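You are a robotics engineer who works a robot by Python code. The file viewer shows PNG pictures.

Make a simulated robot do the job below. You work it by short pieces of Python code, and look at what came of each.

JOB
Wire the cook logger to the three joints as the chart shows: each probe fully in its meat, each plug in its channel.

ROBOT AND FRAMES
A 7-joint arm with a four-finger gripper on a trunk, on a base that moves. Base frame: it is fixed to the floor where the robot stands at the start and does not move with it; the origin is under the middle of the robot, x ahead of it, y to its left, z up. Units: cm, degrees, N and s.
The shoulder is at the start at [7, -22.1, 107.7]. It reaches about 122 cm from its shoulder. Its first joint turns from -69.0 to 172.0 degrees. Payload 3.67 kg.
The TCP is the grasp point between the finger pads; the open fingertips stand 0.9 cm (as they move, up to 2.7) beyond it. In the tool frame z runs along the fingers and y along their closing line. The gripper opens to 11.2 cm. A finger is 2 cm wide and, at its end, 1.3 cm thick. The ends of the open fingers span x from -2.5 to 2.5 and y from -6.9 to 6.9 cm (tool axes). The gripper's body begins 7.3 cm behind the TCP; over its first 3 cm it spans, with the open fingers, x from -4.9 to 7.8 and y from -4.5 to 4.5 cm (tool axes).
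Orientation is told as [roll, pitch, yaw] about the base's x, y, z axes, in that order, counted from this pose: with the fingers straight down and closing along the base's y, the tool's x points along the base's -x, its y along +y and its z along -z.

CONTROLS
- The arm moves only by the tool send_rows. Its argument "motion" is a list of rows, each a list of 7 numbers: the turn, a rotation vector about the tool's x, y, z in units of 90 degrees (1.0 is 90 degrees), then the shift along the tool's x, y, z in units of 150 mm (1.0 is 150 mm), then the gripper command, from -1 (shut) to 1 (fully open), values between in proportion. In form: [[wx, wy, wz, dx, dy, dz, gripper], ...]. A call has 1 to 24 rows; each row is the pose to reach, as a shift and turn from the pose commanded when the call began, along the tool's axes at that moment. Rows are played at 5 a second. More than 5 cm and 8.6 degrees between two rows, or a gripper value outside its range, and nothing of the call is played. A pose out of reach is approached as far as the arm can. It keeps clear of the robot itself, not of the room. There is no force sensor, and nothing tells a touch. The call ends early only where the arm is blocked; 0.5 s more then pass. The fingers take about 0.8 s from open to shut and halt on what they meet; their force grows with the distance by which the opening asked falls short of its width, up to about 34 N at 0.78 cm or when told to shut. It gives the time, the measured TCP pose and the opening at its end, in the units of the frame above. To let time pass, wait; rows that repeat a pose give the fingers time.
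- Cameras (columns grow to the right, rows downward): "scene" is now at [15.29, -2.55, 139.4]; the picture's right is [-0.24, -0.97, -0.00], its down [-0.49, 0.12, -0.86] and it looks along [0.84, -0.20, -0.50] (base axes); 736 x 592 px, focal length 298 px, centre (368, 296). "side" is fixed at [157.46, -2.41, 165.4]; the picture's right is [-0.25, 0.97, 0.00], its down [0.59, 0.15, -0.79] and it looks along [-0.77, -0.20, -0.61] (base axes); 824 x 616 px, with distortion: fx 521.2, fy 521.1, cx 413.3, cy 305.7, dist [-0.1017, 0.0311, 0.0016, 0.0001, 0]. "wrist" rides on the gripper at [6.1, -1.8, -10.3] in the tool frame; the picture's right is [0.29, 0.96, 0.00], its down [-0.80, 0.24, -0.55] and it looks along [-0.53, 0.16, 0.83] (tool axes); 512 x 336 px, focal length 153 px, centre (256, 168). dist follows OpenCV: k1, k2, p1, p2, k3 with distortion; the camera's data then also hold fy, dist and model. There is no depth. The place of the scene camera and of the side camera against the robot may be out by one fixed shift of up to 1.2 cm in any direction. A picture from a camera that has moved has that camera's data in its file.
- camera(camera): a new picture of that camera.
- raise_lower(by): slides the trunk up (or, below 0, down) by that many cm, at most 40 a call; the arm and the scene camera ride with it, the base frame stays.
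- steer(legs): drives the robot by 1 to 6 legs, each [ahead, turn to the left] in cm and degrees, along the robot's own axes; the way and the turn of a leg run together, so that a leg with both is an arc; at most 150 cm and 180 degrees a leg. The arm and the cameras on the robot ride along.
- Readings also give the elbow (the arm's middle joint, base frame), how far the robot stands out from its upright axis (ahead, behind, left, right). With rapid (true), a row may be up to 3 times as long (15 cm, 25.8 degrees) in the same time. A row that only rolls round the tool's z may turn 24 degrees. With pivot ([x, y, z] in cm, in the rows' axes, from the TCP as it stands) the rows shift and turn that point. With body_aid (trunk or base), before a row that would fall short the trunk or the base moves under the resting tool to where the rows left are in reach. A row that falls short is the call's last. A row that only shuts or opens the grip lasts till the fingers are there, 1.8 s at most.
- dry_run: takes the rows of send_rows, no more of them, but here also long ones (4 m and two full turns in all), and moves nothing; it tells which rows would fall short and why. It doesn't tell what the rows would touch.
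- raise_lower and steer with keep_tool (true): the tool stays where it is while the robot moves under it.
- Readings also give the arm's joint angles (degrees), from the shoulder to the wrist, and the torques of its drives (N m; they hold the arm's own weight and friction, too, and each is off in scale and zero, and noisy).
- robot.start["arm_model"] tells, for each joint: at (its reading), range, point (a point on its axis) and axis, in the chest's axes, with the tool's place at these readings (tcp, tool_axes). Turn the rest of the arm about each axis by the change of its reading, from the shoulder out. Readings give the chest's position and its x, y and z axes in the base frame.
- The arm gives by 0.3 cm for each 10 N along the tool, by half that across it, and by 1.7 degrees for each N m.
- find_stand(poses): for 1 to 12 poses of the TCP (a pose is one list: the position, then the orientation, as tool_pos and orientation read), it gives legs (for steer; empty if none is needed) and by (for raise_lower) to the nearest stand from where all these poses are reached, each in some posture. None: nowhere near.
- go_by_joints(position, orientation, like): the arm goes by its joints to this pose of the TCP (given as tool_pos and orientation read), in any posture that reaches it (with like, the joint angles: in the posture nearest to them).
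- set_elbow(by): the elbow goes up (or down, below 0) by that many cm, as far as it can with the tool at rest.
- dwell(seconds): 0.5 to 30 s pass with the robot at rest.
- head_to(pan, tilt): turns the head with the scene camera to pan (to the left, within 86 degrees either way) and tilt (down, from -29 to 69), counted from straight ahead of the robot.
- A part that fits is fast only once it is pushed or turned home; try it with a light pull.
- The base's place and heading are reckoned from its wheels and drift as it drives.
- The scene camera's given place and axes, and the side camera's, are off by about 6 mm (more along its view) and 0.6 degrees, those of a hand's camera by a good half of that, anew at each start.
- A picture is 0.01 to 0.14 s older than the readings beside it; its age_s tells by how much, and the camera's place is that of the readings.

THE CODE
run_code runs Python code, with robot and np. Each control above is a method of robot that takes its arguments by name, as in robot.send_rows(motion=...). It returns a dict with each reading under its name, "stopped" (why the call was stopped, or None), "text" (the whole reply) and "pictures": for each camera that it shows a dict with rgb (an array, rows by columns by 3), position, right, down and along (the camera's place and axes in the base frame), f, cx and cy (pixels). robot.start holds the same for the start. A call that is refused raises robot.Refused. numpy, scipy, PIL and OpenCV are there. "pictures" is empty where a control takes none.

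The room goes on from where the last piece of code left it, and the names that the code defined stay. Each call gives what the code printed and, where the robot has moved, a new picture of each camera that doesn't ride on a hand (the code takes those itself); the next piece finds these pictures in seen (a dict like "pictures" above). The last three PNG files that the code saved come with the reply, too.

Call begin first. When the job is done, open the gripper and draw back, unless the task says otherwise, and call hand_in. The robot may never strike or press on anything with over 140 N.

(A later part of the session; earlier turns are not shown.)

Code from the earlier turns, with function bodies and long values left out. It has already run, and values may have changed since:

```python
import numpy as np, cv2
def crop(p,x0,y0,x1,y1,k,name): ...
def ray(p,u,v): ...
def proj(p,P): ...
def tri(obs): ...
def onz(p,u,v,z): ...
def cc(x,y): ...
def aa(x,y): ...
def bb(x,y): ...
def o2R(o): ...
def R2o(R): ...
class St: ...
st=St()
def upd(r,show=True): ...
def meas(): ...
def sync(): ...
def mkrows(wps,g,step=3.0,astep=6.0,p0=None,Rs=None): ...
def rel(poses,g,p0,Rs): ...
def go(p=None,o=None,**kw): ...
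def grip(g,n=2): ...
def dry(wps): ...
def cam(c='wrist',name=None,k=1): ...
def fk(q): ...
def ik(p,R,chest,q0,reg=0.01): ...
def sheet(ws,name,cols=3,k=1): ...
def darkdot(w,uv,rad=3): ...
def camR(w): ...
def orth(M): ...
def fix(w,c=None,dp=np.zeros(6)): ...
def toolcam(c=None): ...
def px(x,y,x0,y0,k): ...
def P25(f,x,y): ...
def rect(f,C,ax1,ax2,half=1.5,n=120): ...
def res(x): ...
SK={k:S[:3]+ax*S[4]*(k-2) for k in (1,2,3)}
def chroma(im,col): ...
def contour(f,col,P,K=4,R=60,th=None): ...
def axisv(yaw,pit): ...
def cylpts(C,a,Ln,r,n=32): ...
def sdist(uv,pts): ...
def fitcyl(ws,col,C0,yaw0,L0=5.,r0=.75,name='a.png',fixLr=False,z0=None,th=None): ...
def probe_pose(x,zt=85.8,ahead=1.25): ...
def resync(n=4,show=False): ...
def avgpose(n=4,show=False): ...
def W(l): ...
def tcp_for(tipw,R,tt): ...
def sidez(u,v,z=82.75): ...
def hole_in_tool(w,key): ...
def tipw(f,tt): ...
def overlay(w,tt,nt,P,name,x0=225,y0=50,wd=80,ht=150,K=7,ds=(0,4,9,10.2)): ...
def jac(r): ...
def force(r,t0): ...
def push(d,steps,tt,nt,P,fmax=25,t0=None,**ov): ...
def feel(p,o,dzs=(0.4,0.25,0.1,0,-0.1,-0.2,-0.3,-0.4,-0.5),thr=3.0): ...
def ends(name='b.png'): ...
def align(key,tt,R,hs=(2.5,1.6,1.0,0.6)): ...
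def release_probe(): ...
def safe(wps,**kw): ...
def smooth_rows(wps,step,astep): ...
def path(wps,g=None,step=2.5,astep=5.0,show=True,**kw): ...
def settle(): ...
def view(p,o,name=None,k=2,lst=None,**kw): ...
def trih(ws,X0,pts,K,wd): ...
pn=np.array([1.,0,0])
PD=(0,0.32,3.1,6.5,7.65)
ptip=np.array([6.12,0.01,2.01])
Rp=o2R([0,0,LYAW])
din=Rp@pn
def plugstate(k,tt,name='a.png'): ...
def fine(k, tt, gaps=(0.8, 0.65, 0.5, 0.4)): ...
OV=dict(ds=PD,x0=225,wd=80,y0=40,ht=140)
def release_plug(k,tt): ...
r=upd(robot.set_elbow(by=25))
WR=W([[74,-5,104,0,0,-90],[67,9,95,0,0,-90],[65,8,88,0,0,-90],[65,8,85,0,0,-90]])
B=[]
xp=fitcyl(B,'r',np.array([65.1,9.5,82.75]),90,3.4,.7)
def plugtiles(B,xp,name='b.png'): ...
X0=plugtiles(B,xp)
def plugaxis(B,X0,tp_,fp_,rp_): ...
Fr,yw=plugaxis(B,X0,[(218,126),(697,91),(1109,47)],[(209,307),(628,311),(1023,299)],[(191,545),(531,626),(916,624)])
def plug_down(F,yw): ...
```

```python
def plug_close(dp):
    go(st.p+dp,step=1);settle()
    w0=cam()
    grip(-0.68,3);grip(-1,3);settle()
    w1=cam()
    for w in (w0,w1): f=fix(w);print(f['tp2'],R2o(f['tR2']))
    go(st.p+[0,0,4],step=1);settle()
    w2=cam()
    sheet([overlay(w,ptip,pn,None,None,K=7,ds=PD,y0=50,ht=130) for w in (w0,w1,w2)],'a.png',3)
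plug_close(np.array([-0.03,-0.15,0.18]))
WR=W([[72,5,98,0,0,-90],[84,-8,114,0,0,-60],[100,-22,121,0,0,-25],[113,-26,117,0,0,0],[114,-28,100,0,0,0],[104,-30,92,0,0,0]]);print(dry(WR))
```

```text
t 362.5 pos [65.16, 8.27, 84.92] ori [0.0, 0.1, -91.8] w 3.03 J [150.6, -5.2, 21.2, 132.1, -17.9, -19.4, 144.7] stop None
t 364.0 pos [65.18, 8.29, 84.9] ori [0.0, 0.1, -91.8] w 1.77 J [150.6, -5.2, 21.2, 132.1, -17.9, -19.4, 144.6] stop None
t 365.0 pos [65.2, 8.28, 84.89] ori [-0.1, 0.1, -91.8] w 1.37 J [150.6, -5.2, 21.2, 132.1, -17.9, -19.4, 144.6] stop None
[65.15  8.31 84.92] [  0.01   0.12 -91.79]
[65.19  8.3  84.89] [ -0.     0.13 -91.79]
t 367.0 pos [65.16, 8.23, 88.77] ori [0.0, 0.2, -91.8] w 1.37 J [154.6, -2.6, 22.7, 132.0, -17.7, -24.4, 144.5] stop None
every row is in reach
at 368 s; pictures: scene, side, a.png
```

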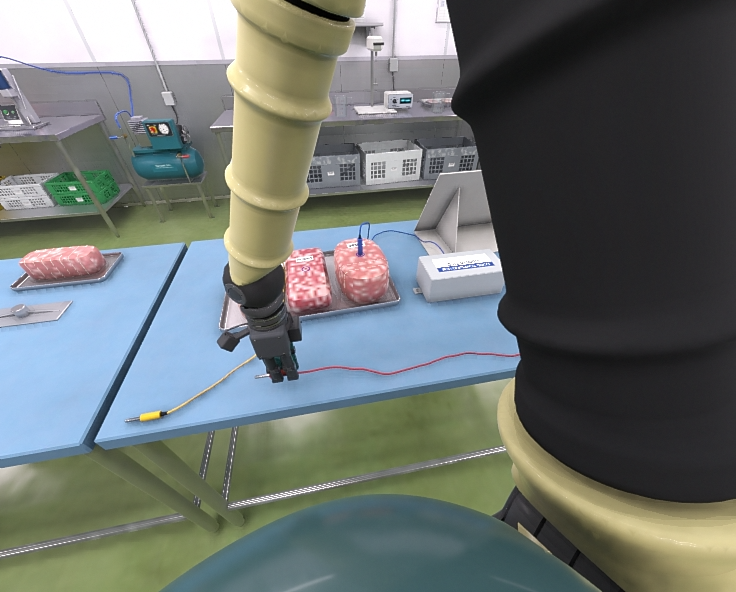

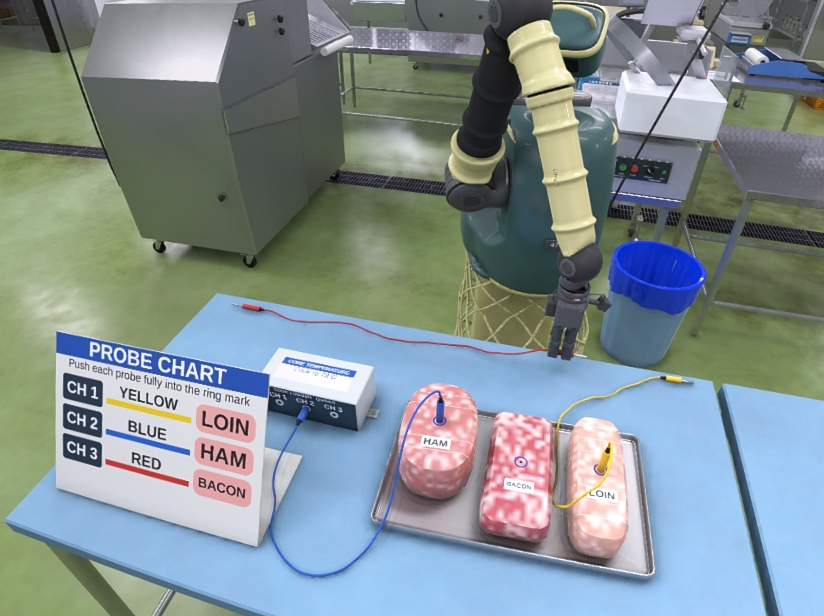

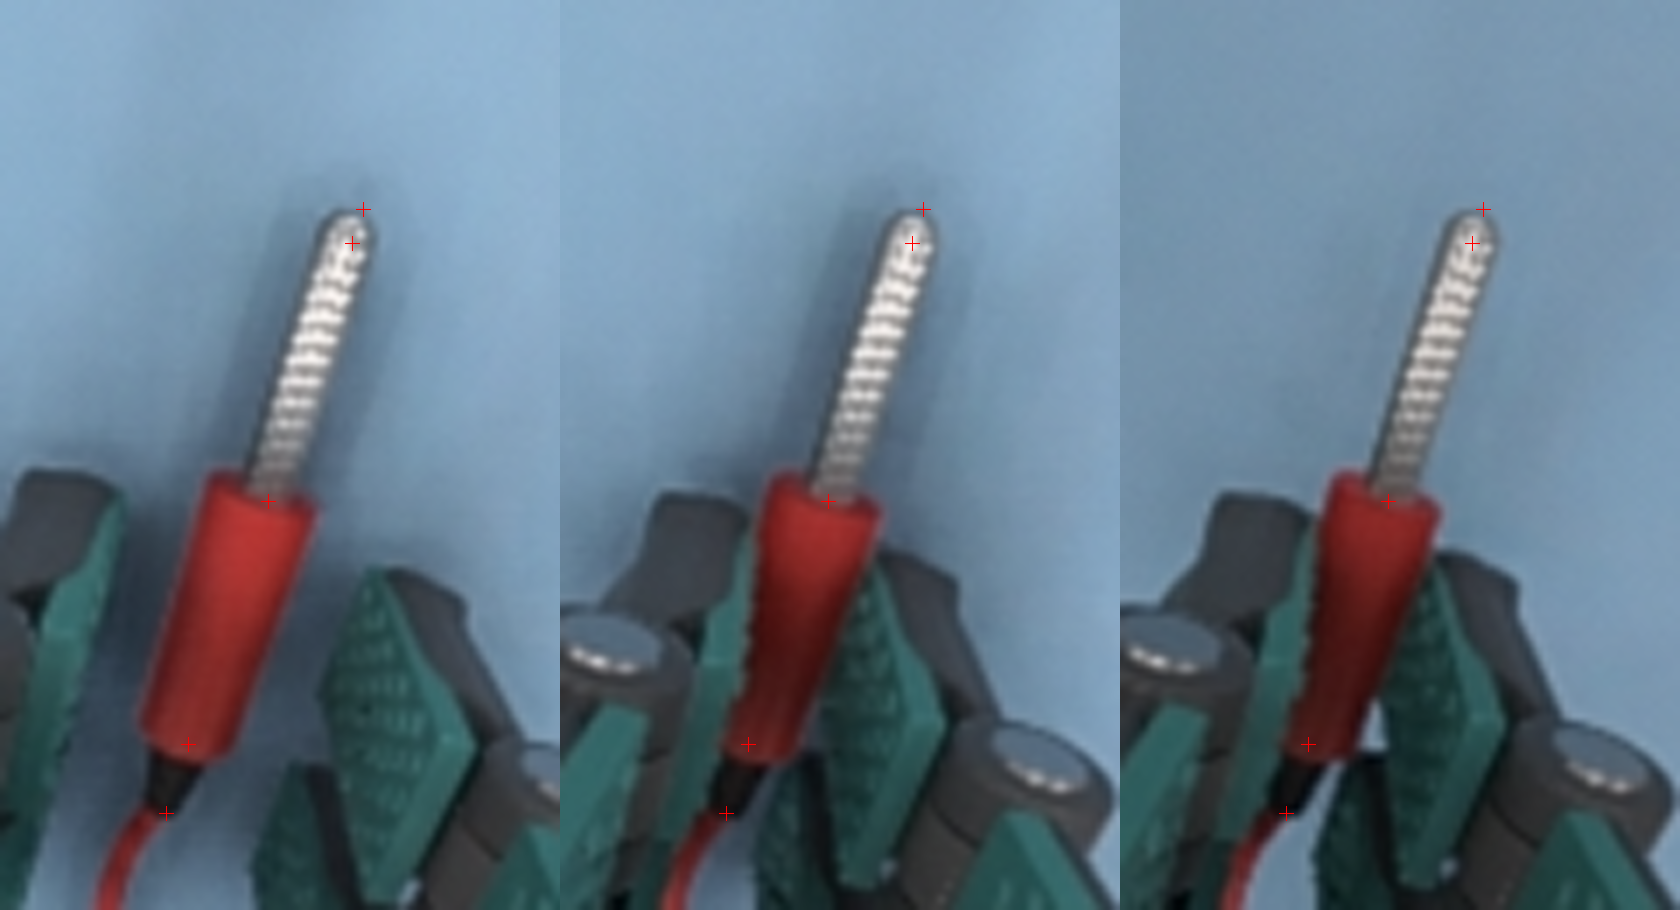

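```python
ptip_r=np.array([6.13,0.01,2.04])
def redtrack():
    sd=cam('side');m=(chroma(sd['rgb'],'r')>50).astype(np.uint8);m[:,330:]=0;m[:285]=0;m[400:]=0
    m=cv2.morphologyEx(m,cv2.MORPH_OPEN,np.ones((4,4),np.uint8));ys,xs=np.nonzero(m)
    print('red probe',sidez(xs.mean(),ys.mean()) if len(xs) else None)
redtrack()
for a in ([74,9,97,0,0,-90],[84,4,108,0,0,-75],[93,-8,119,0,0,-55]):
    safe(W([a]),step=2,astep=4);settle();redtrack()
ends()
```

```text
red probe [ 63.15 -71.24  82.75]
t 369.7 pos [74.1, 9.15, 97.01] ori [0.1, 0.2, -89.9] w 1.37 J [155.6, 3.7, 22.1, 119.9, -19.1, -39.8, 138.6] stop None
red probe [ 63.29 -67.    82.75]
t 372.7 pos [83.91, 4.18, 108.1] ori [0.0, 0.1, -75.0] w 1.37 J [156.1, 14.1, 22.2, 106.3, -24.8, -58.0, 119.5] stop None
red probe [ 63.58 -63.8   82.75]
t 376.1 pos [93.07, -7.94, 119.2] ori [0.1, -0.1, -55.0] w 1.37 J [156.6, 25.0, 21.8, 91.6, -31.8, -75.5, 91.0] stop None
red probe [ 63.84 -63.83  82.75]
at 377 s; pictures: scene, side, b.png
```

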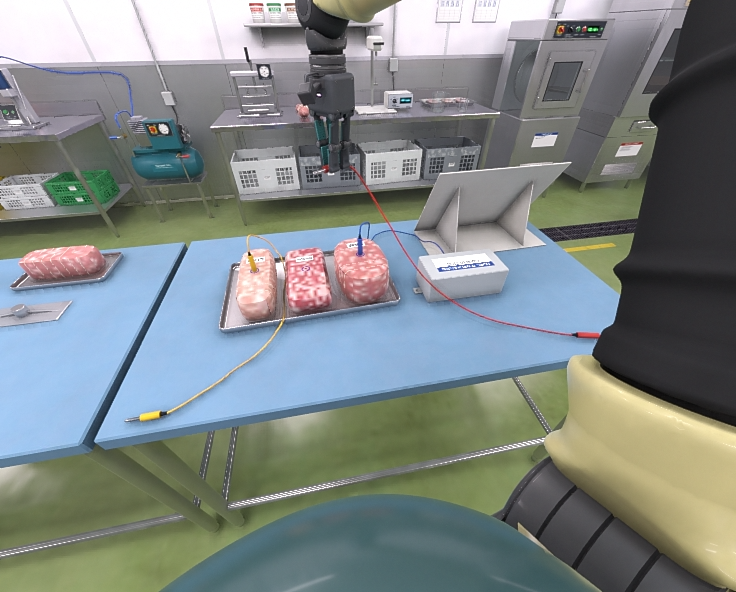

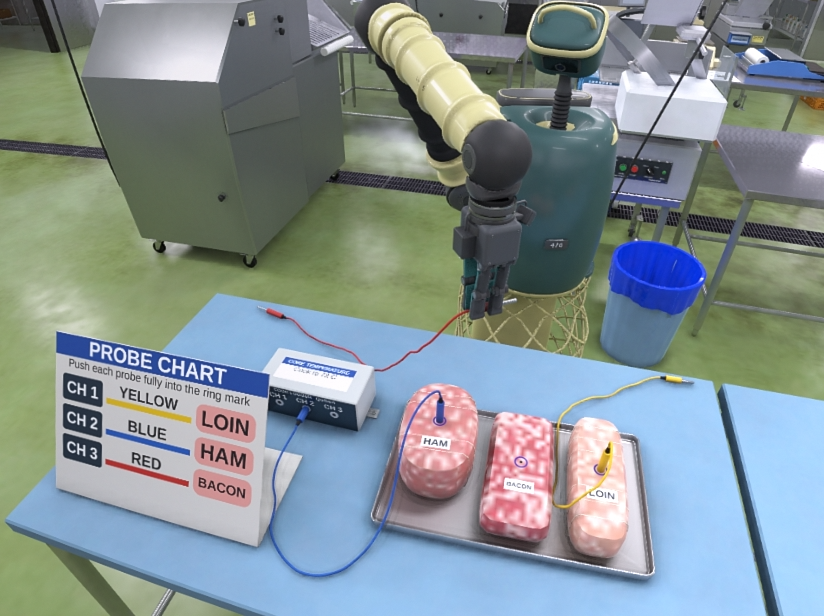

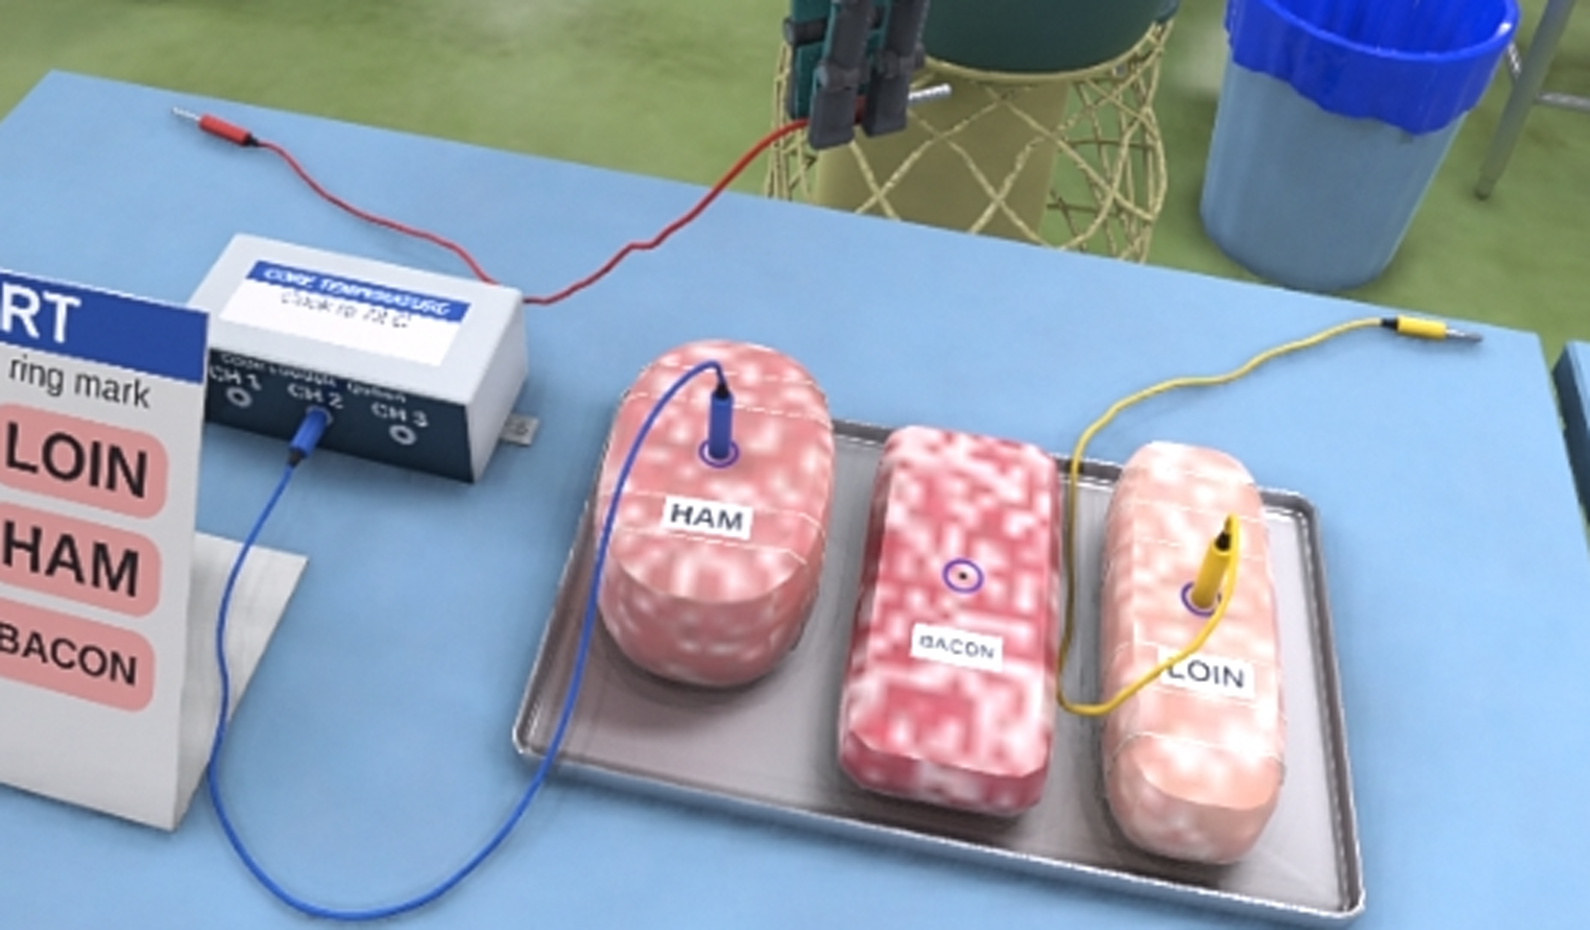

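```python
for a in ([103,-19,122,0,0,-35],[113,-24,117,0,0,-10]):
    safe(W([a]),step=2,astep=4);settle();redtrack()
ends()
```

```text
t 379.7 pos [103.24, -18.86, 122.01] ori [0.0, 0.2, -35.1] w 1.37 J [148.7, 31.2, 24.1, 73.2, -37.9, -86.1, 60.6] stop None
red probe [ 69.33 -62.6   82.75]
t 383.1 pos [113.22, -24.09, 116.95] ori [0.0, -0.3, -10.0] w 1.37 J [134.9, 32.2, 29.8, 55.8, -42.9, -88.8, 27.9] stop None
red probe [ 69.98 -58.25  82.75]
at 384 s; pictures: scene, side, b.png
```

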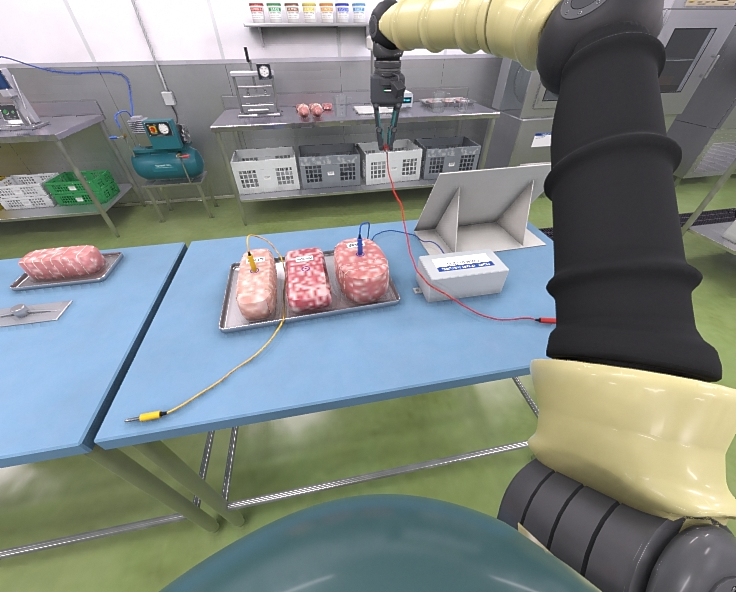

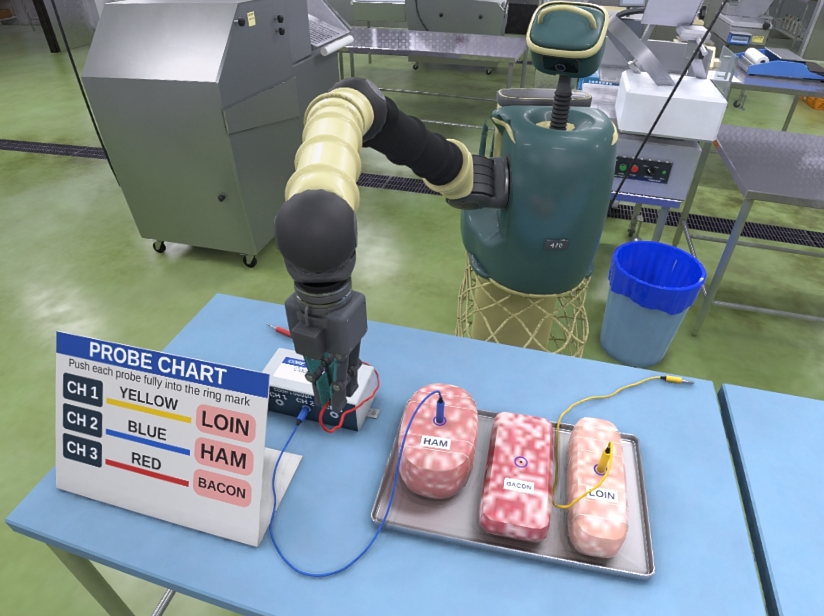

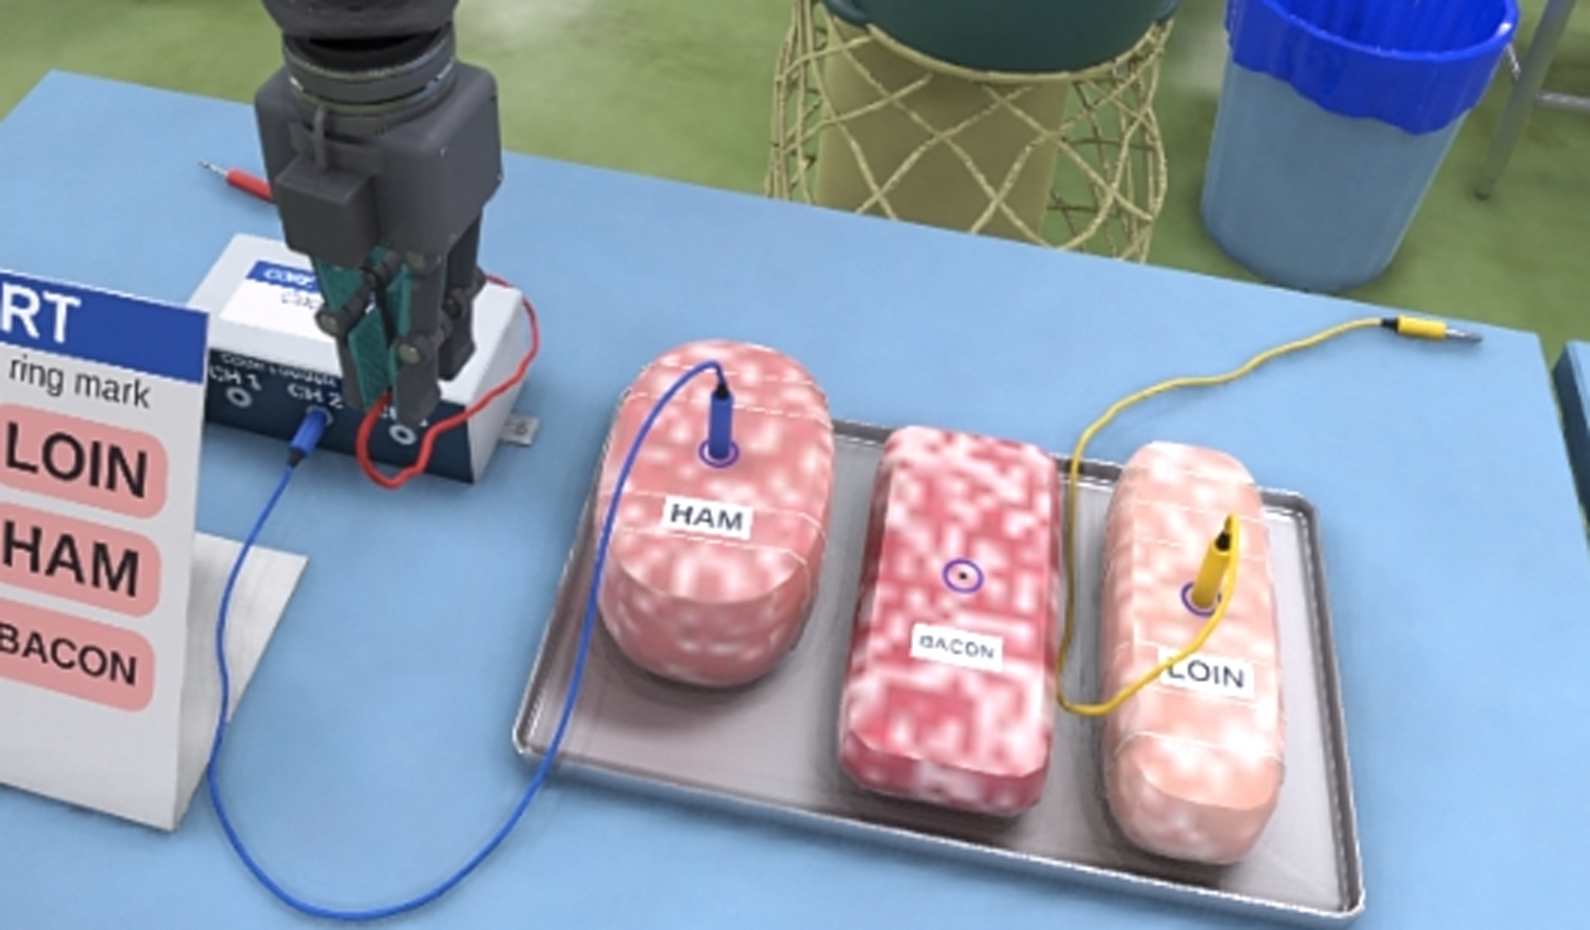

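```python
safe(W([[112,-29,108,0,0,20],[109,-30,97,0,0,20]]),step=2,astep=4);settle();redtrack()
ends('a.png')
safe(W([[103,-32,91,0,0,5]]),step=1.5,astep=4);settle();redtrack()
ends()
w=cam('wrist','c.png',2)
```

```text
t 387.2 pos [109.17, -29.79, 97.05] ori [0.2, 0.0, 19.9] w 1.37 J [132.2, 44.8, 28.9, 75.3, -53.6, -73.4, 4.1] stop None
red probe None
t 389.6 pos [103.0, -31.75, 91.23] ori [0.3, 0.0, 5.3] w 1.37 J [136.9, 49.2, 21.7, 87.4, -56.8, -65.8, 22.7] stop None
red probe [ 69.64 -59.11  82.75]
at 390 s; pictures: scene, side, a.png, b.png, c.png
```

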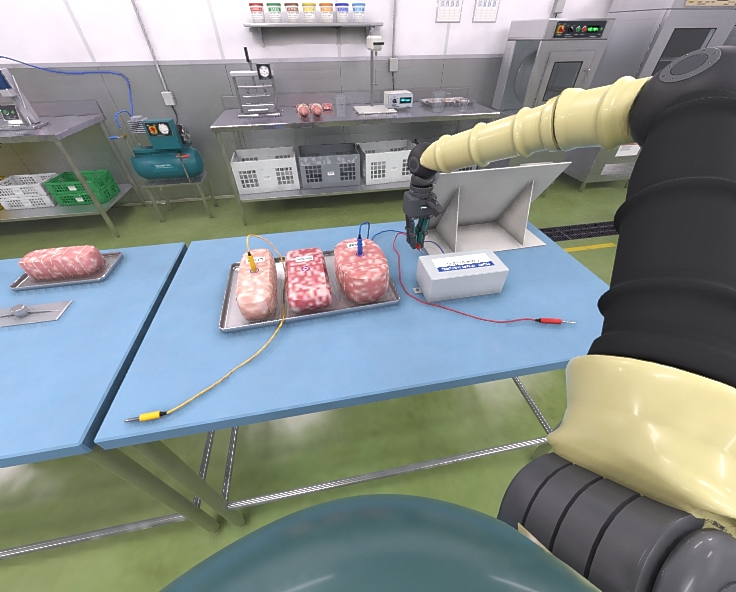

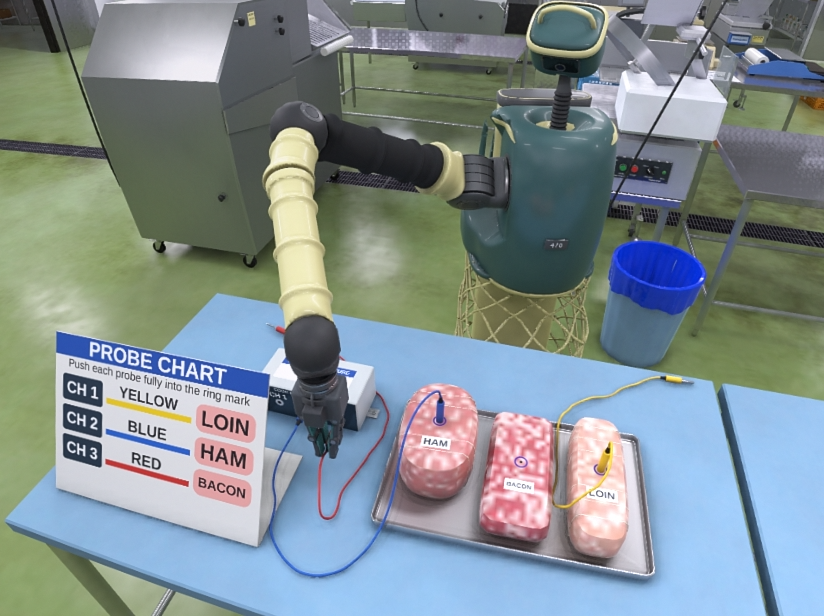

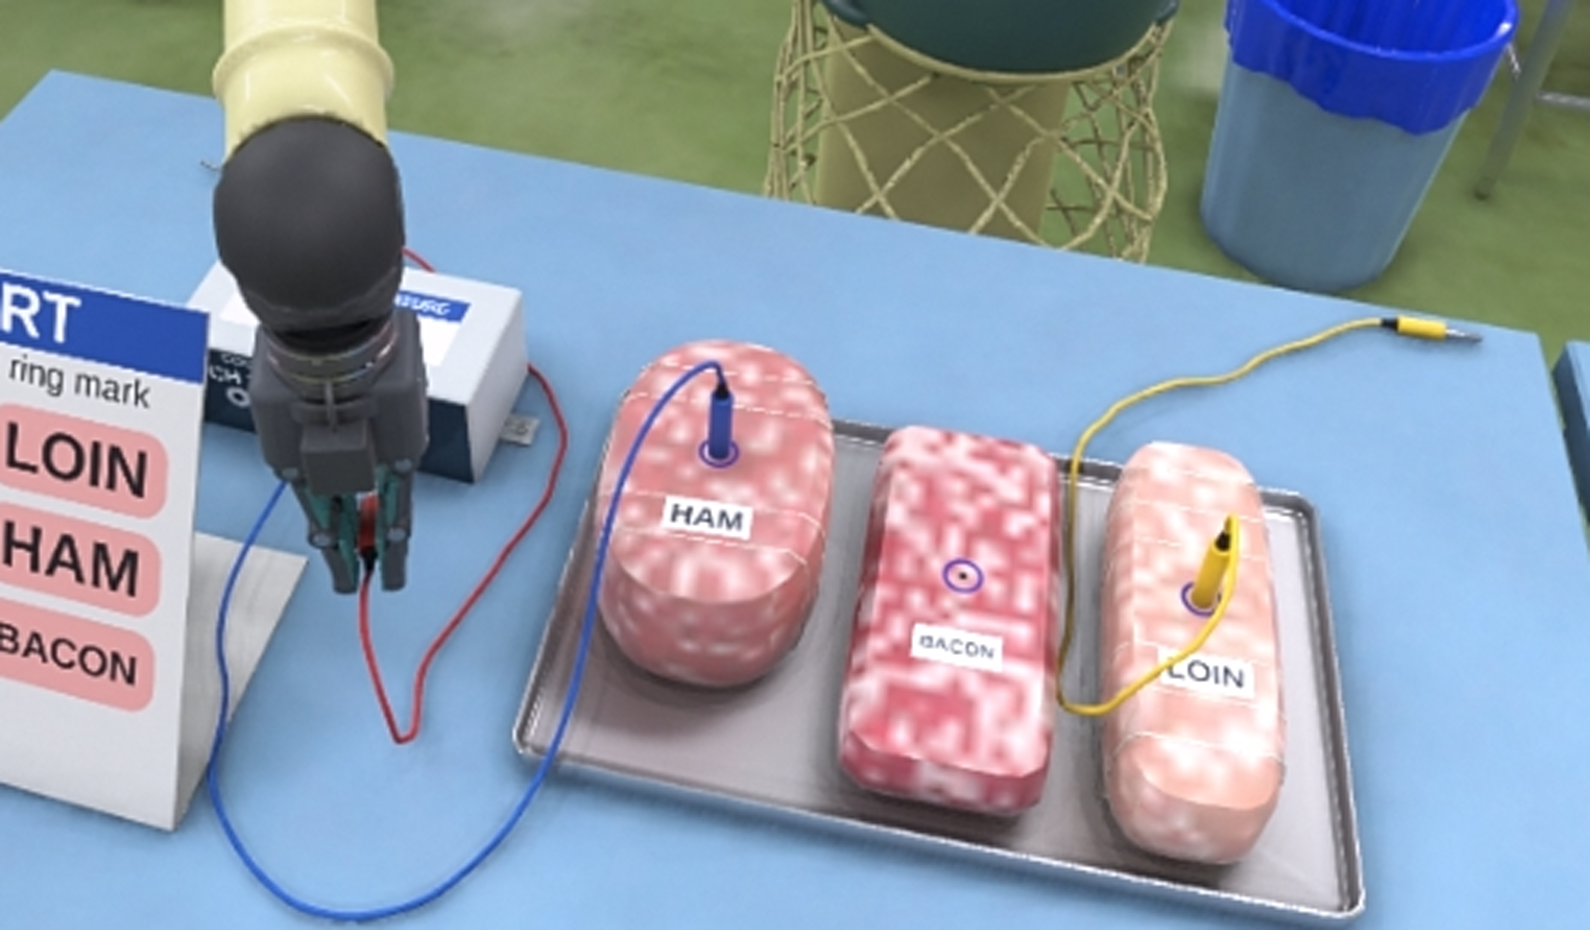

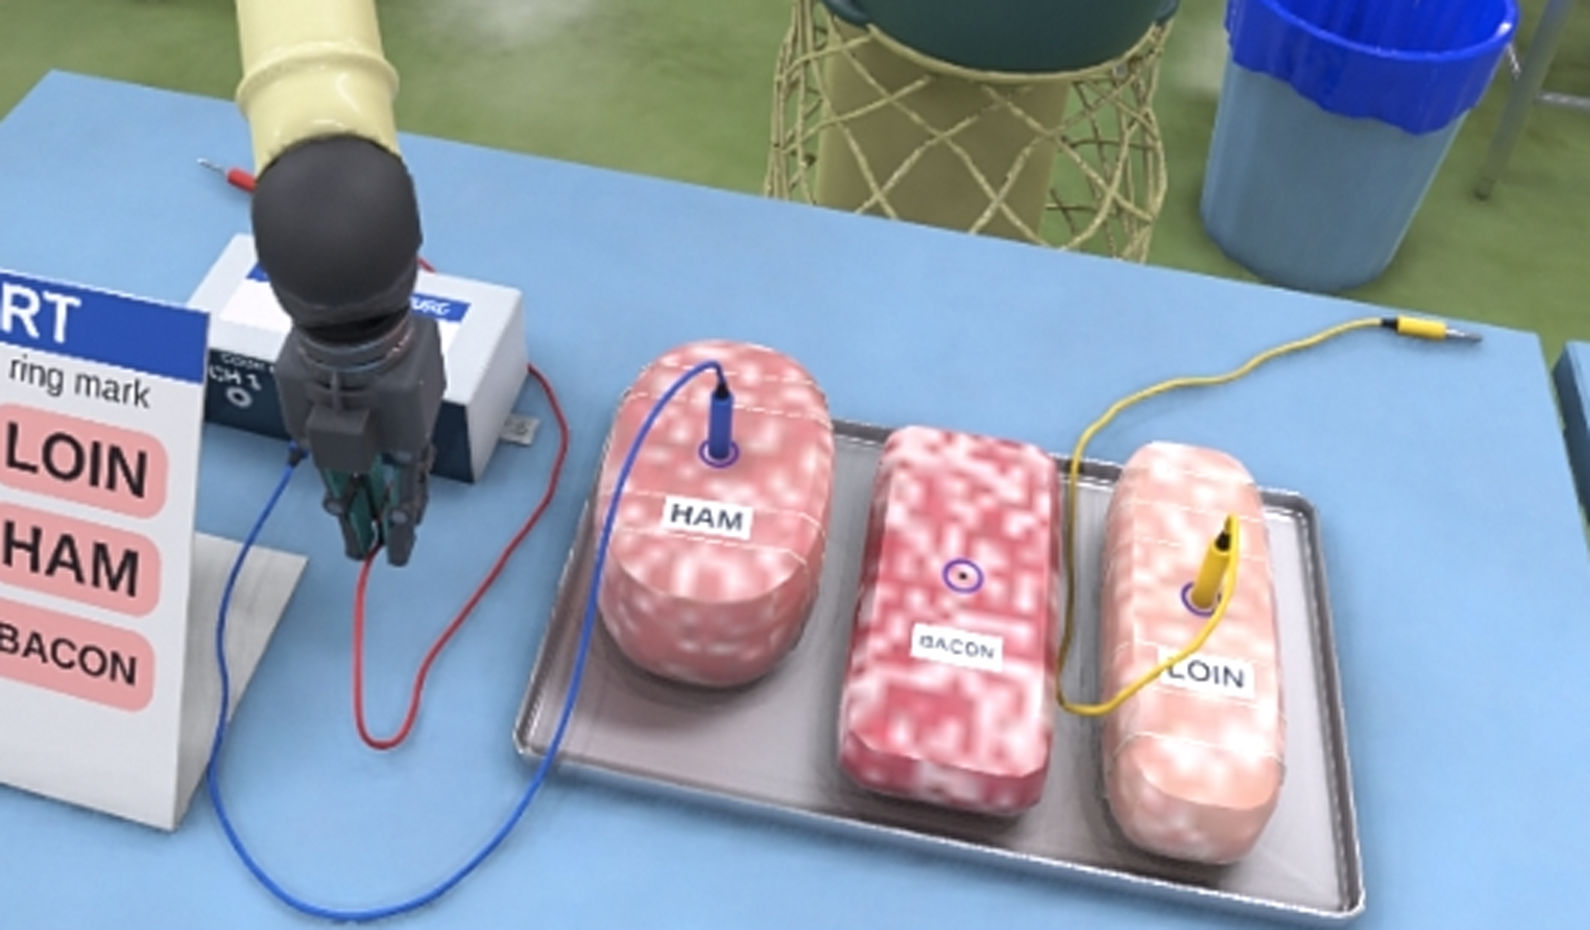

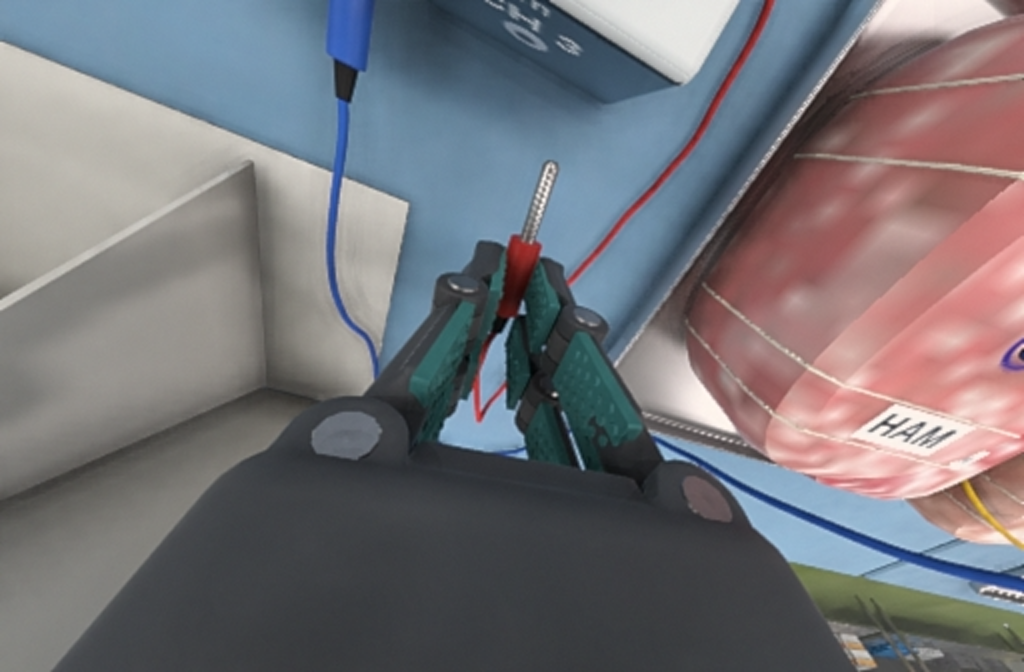

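```python
f=fix(w);print(onz(f,*px(603,103,0,0,2),82.28),onz(f,*px(408,203,0,0,2),82.39))
for k in SK: SK[k]=SK[k]+[0,-0.02,0.06]
st.p,st.R=f['tp2'],f['tR2']
T=tcp_for(SK[3]-din*1.0,Rp,ptip_r)
safe([(T,Rp)],step=1.2,astep=3);settle()
w,f,T=plugstate(3,ptip_r,'b.png');st.p,st.R=f['tp2'],f['tR2']
fine(3,ptip_r)
push(din,[0.15,0.15,0.15,0.15,0.2,0.2,0.3],ptip_r,pn,SK[3],fmax=9,**OV)
```

```text
[ 93.9  -30.17  82.28] [102.24 -38.33  82.39]
t 391.7 pos [101.11, -34.75, 88.17] ori [0.0, -0.3, -1.3] w 1.37 J [138.3, 51.9, 18.3, 90.4, -59.5, -63.0, 29.2] stop None
tip-socket [ 1.06 -0.01 -0.1 ] ori [-0.12 -0.27 -1.14] lag [ 0.05  0.03 -0.07]
[[ 0.07 -0.11  0.06]
 [ 0.08 -0.12 -0.02]
 [ 0.15 -0.18  0.07]
 [-0.   -0.16 -0.03]] [ 0.05  0.14 -0.44]
depth -0.07 tip-hole [ 0.07 -0.02  0.06] lag [-0.07 -0.01  0.03] F [-0. -0. -0.] w 1.37
depth 0.01 tip-hole [-0.01  0.07  0.02] lag [-0.    0.07 -0.01] F [-1.6  0.8  0.2] w 1.37
depth 0.23 tip-hole [-0.23  0.    0.14] lag [-0.07  0.01  0.11] F [-0.7 -0.  -0.6] w 1.37
depth 0.31 tip-hole [-0.31  0.04 -0.03] lag [-0.01  0.05 -0.03] F [-0.1 -0.4 -2.2] w 1.37
depth 0.46 tip-hole [-0.46 -0.06 -0.01] lag [ 0.04 -0.06  0.  ] F [ 1.1 -0.4 -2.8] w 1.37
depth 0.71 tip-hole [-0.71 -0.07 -0.02] lag [-0.01 -0.06 -0.01] F [-0.8 -1.5 -2.1] w 1.37
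depth 1.06 tip-hole [-1.07 -0.02 -0.02] lag [-0.05 -0.03 -0.06] F [ 0.  -1.7  1.1] w 1.37
at 406 s; pictures: scene, side, b.png, a.png
```

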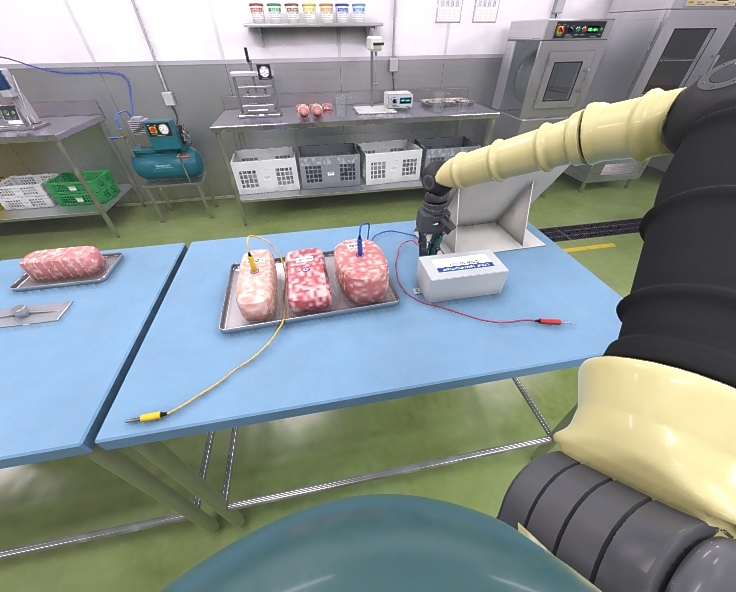

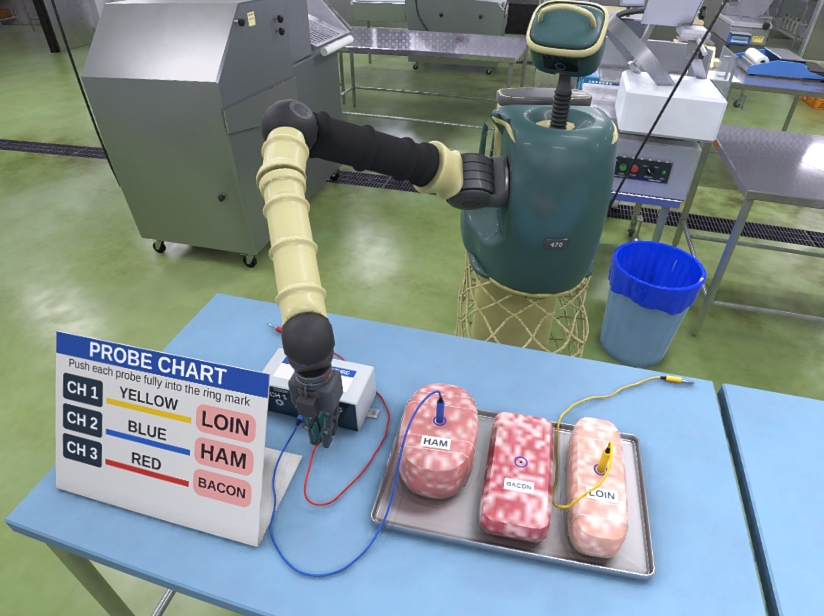

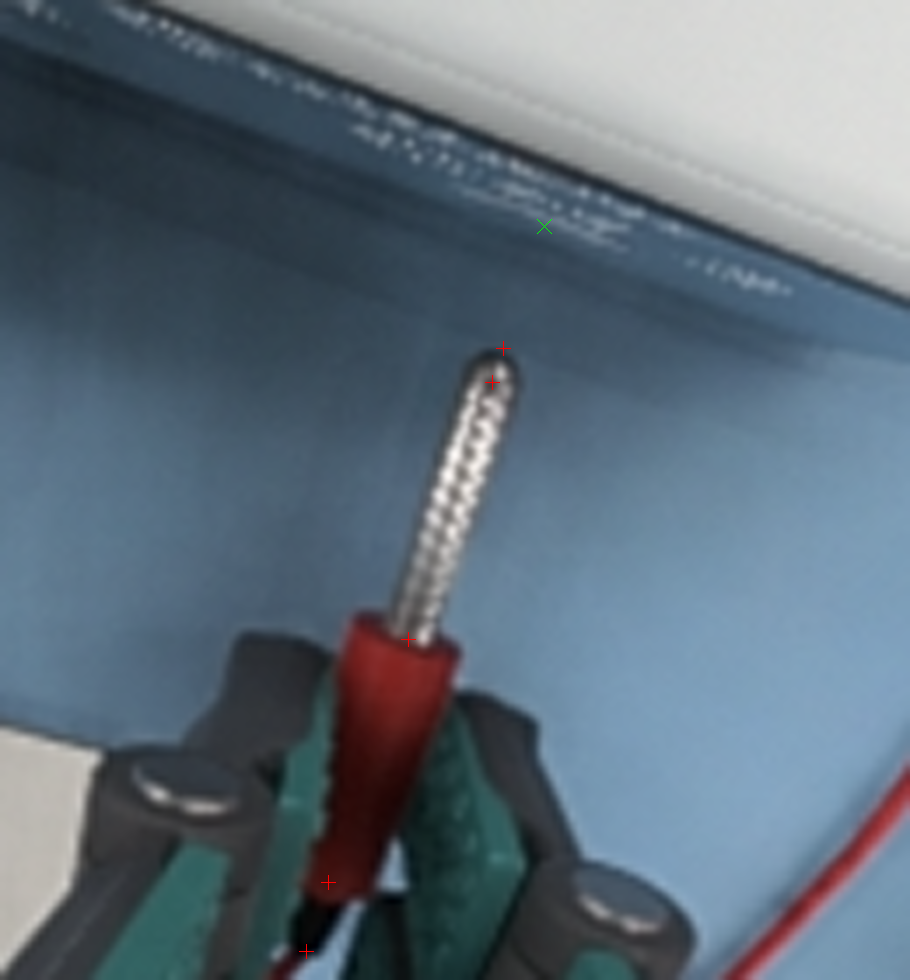

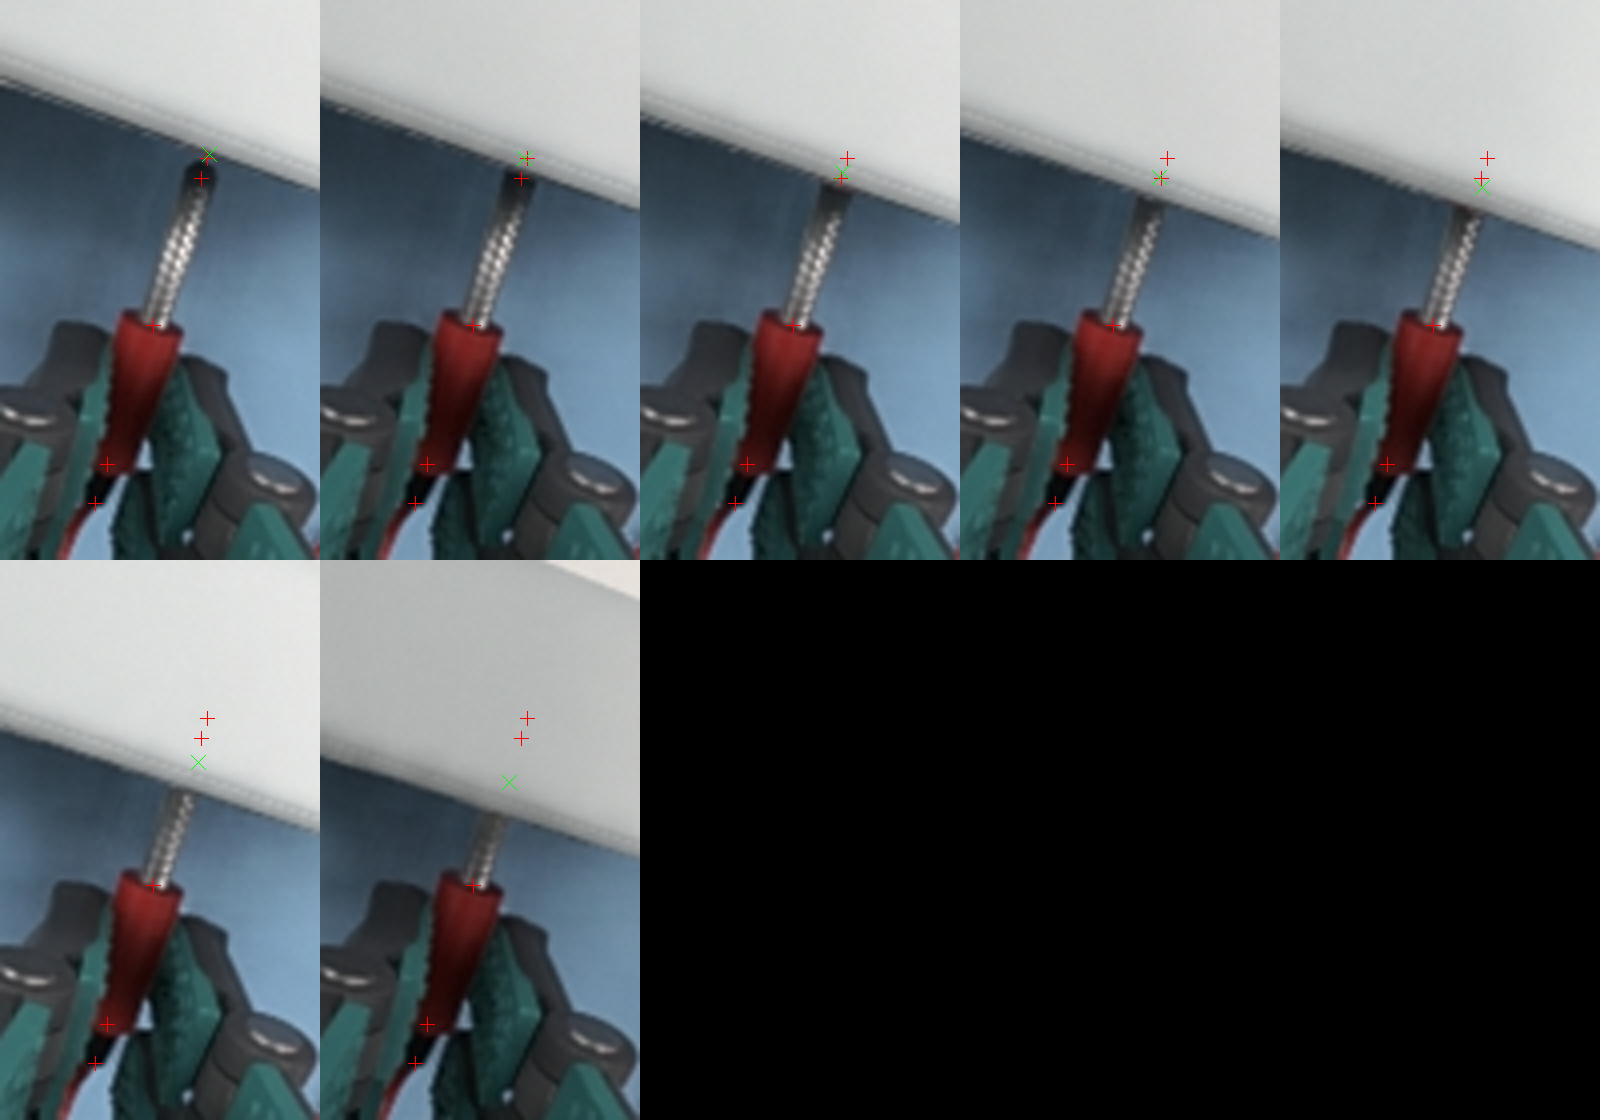

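```python
push(din,[0.4,0.4,0.3,0.3,0.3,0.3,0.25,0.2,0.2,0.15],ptip_r,pn,SK[3],fmax=21,t0=st.t0,**OV)
```

```text
depth 1.34 tip-hole [-1.34  0.06 -0.  ] lag [ 0.06  0.04 -0.02] F [1.2 0.1 1.2] w 1.37
depth 1.76 tip-hole [-1.76  0.06  0.03] lag [0.05 0.04 0.01] F [ 1.  -1.5  1.2] w 1.37
depth 1.90 tip-hole [-1.9  -0.02 -0.05] lag [ 0.19 -0.08 -0.03] F [ 7.5  0.5 -0.5] w 1.37
depth 2.13 tip-hole [-2.14 -0.02  0.01] lag [ 0.26 -0.06  0.03] F [ 8.2 -2.3  0.6] w 1.37
depth 2.34 tip-hole [-2.34  0.   -0.  ] lag [ 0.35 -0.04  0.01] F [ 8.1 -1.5  1.5] w 1.37
depth 2.68 tip-hole [-2.68  0.13  0.03] lag [0.31 0.07 0.04] F [ 7.9 -1.6  1.7] w 1.37
depth 3.00 tip-hole [-3.   -0.02 -0.04] lag [ 0.24 -0.1  -0.01] F [ 8.6 -2.3 -0.3] w 1.37
depth 3.01 tip-hole [-3.01  0.01 -0.07] lag [ 0.42 -0.04 -0.03] F [12.2 -4.4  0.7] w 1.37
depth 3.07 tip-hole [-3.07  0.05 -0.04] lag [0.56 0.01 0.02] F [18.5 -6.1  1. ] w 1.37
depth 3.04 tip-hole [-3.04  0.06 -0.02] lag [ 0.73 -0.01  0.06] F [27.9 -2.5  1. ] w 1.37
at 418 s; pictures: scene, side, a.png
```

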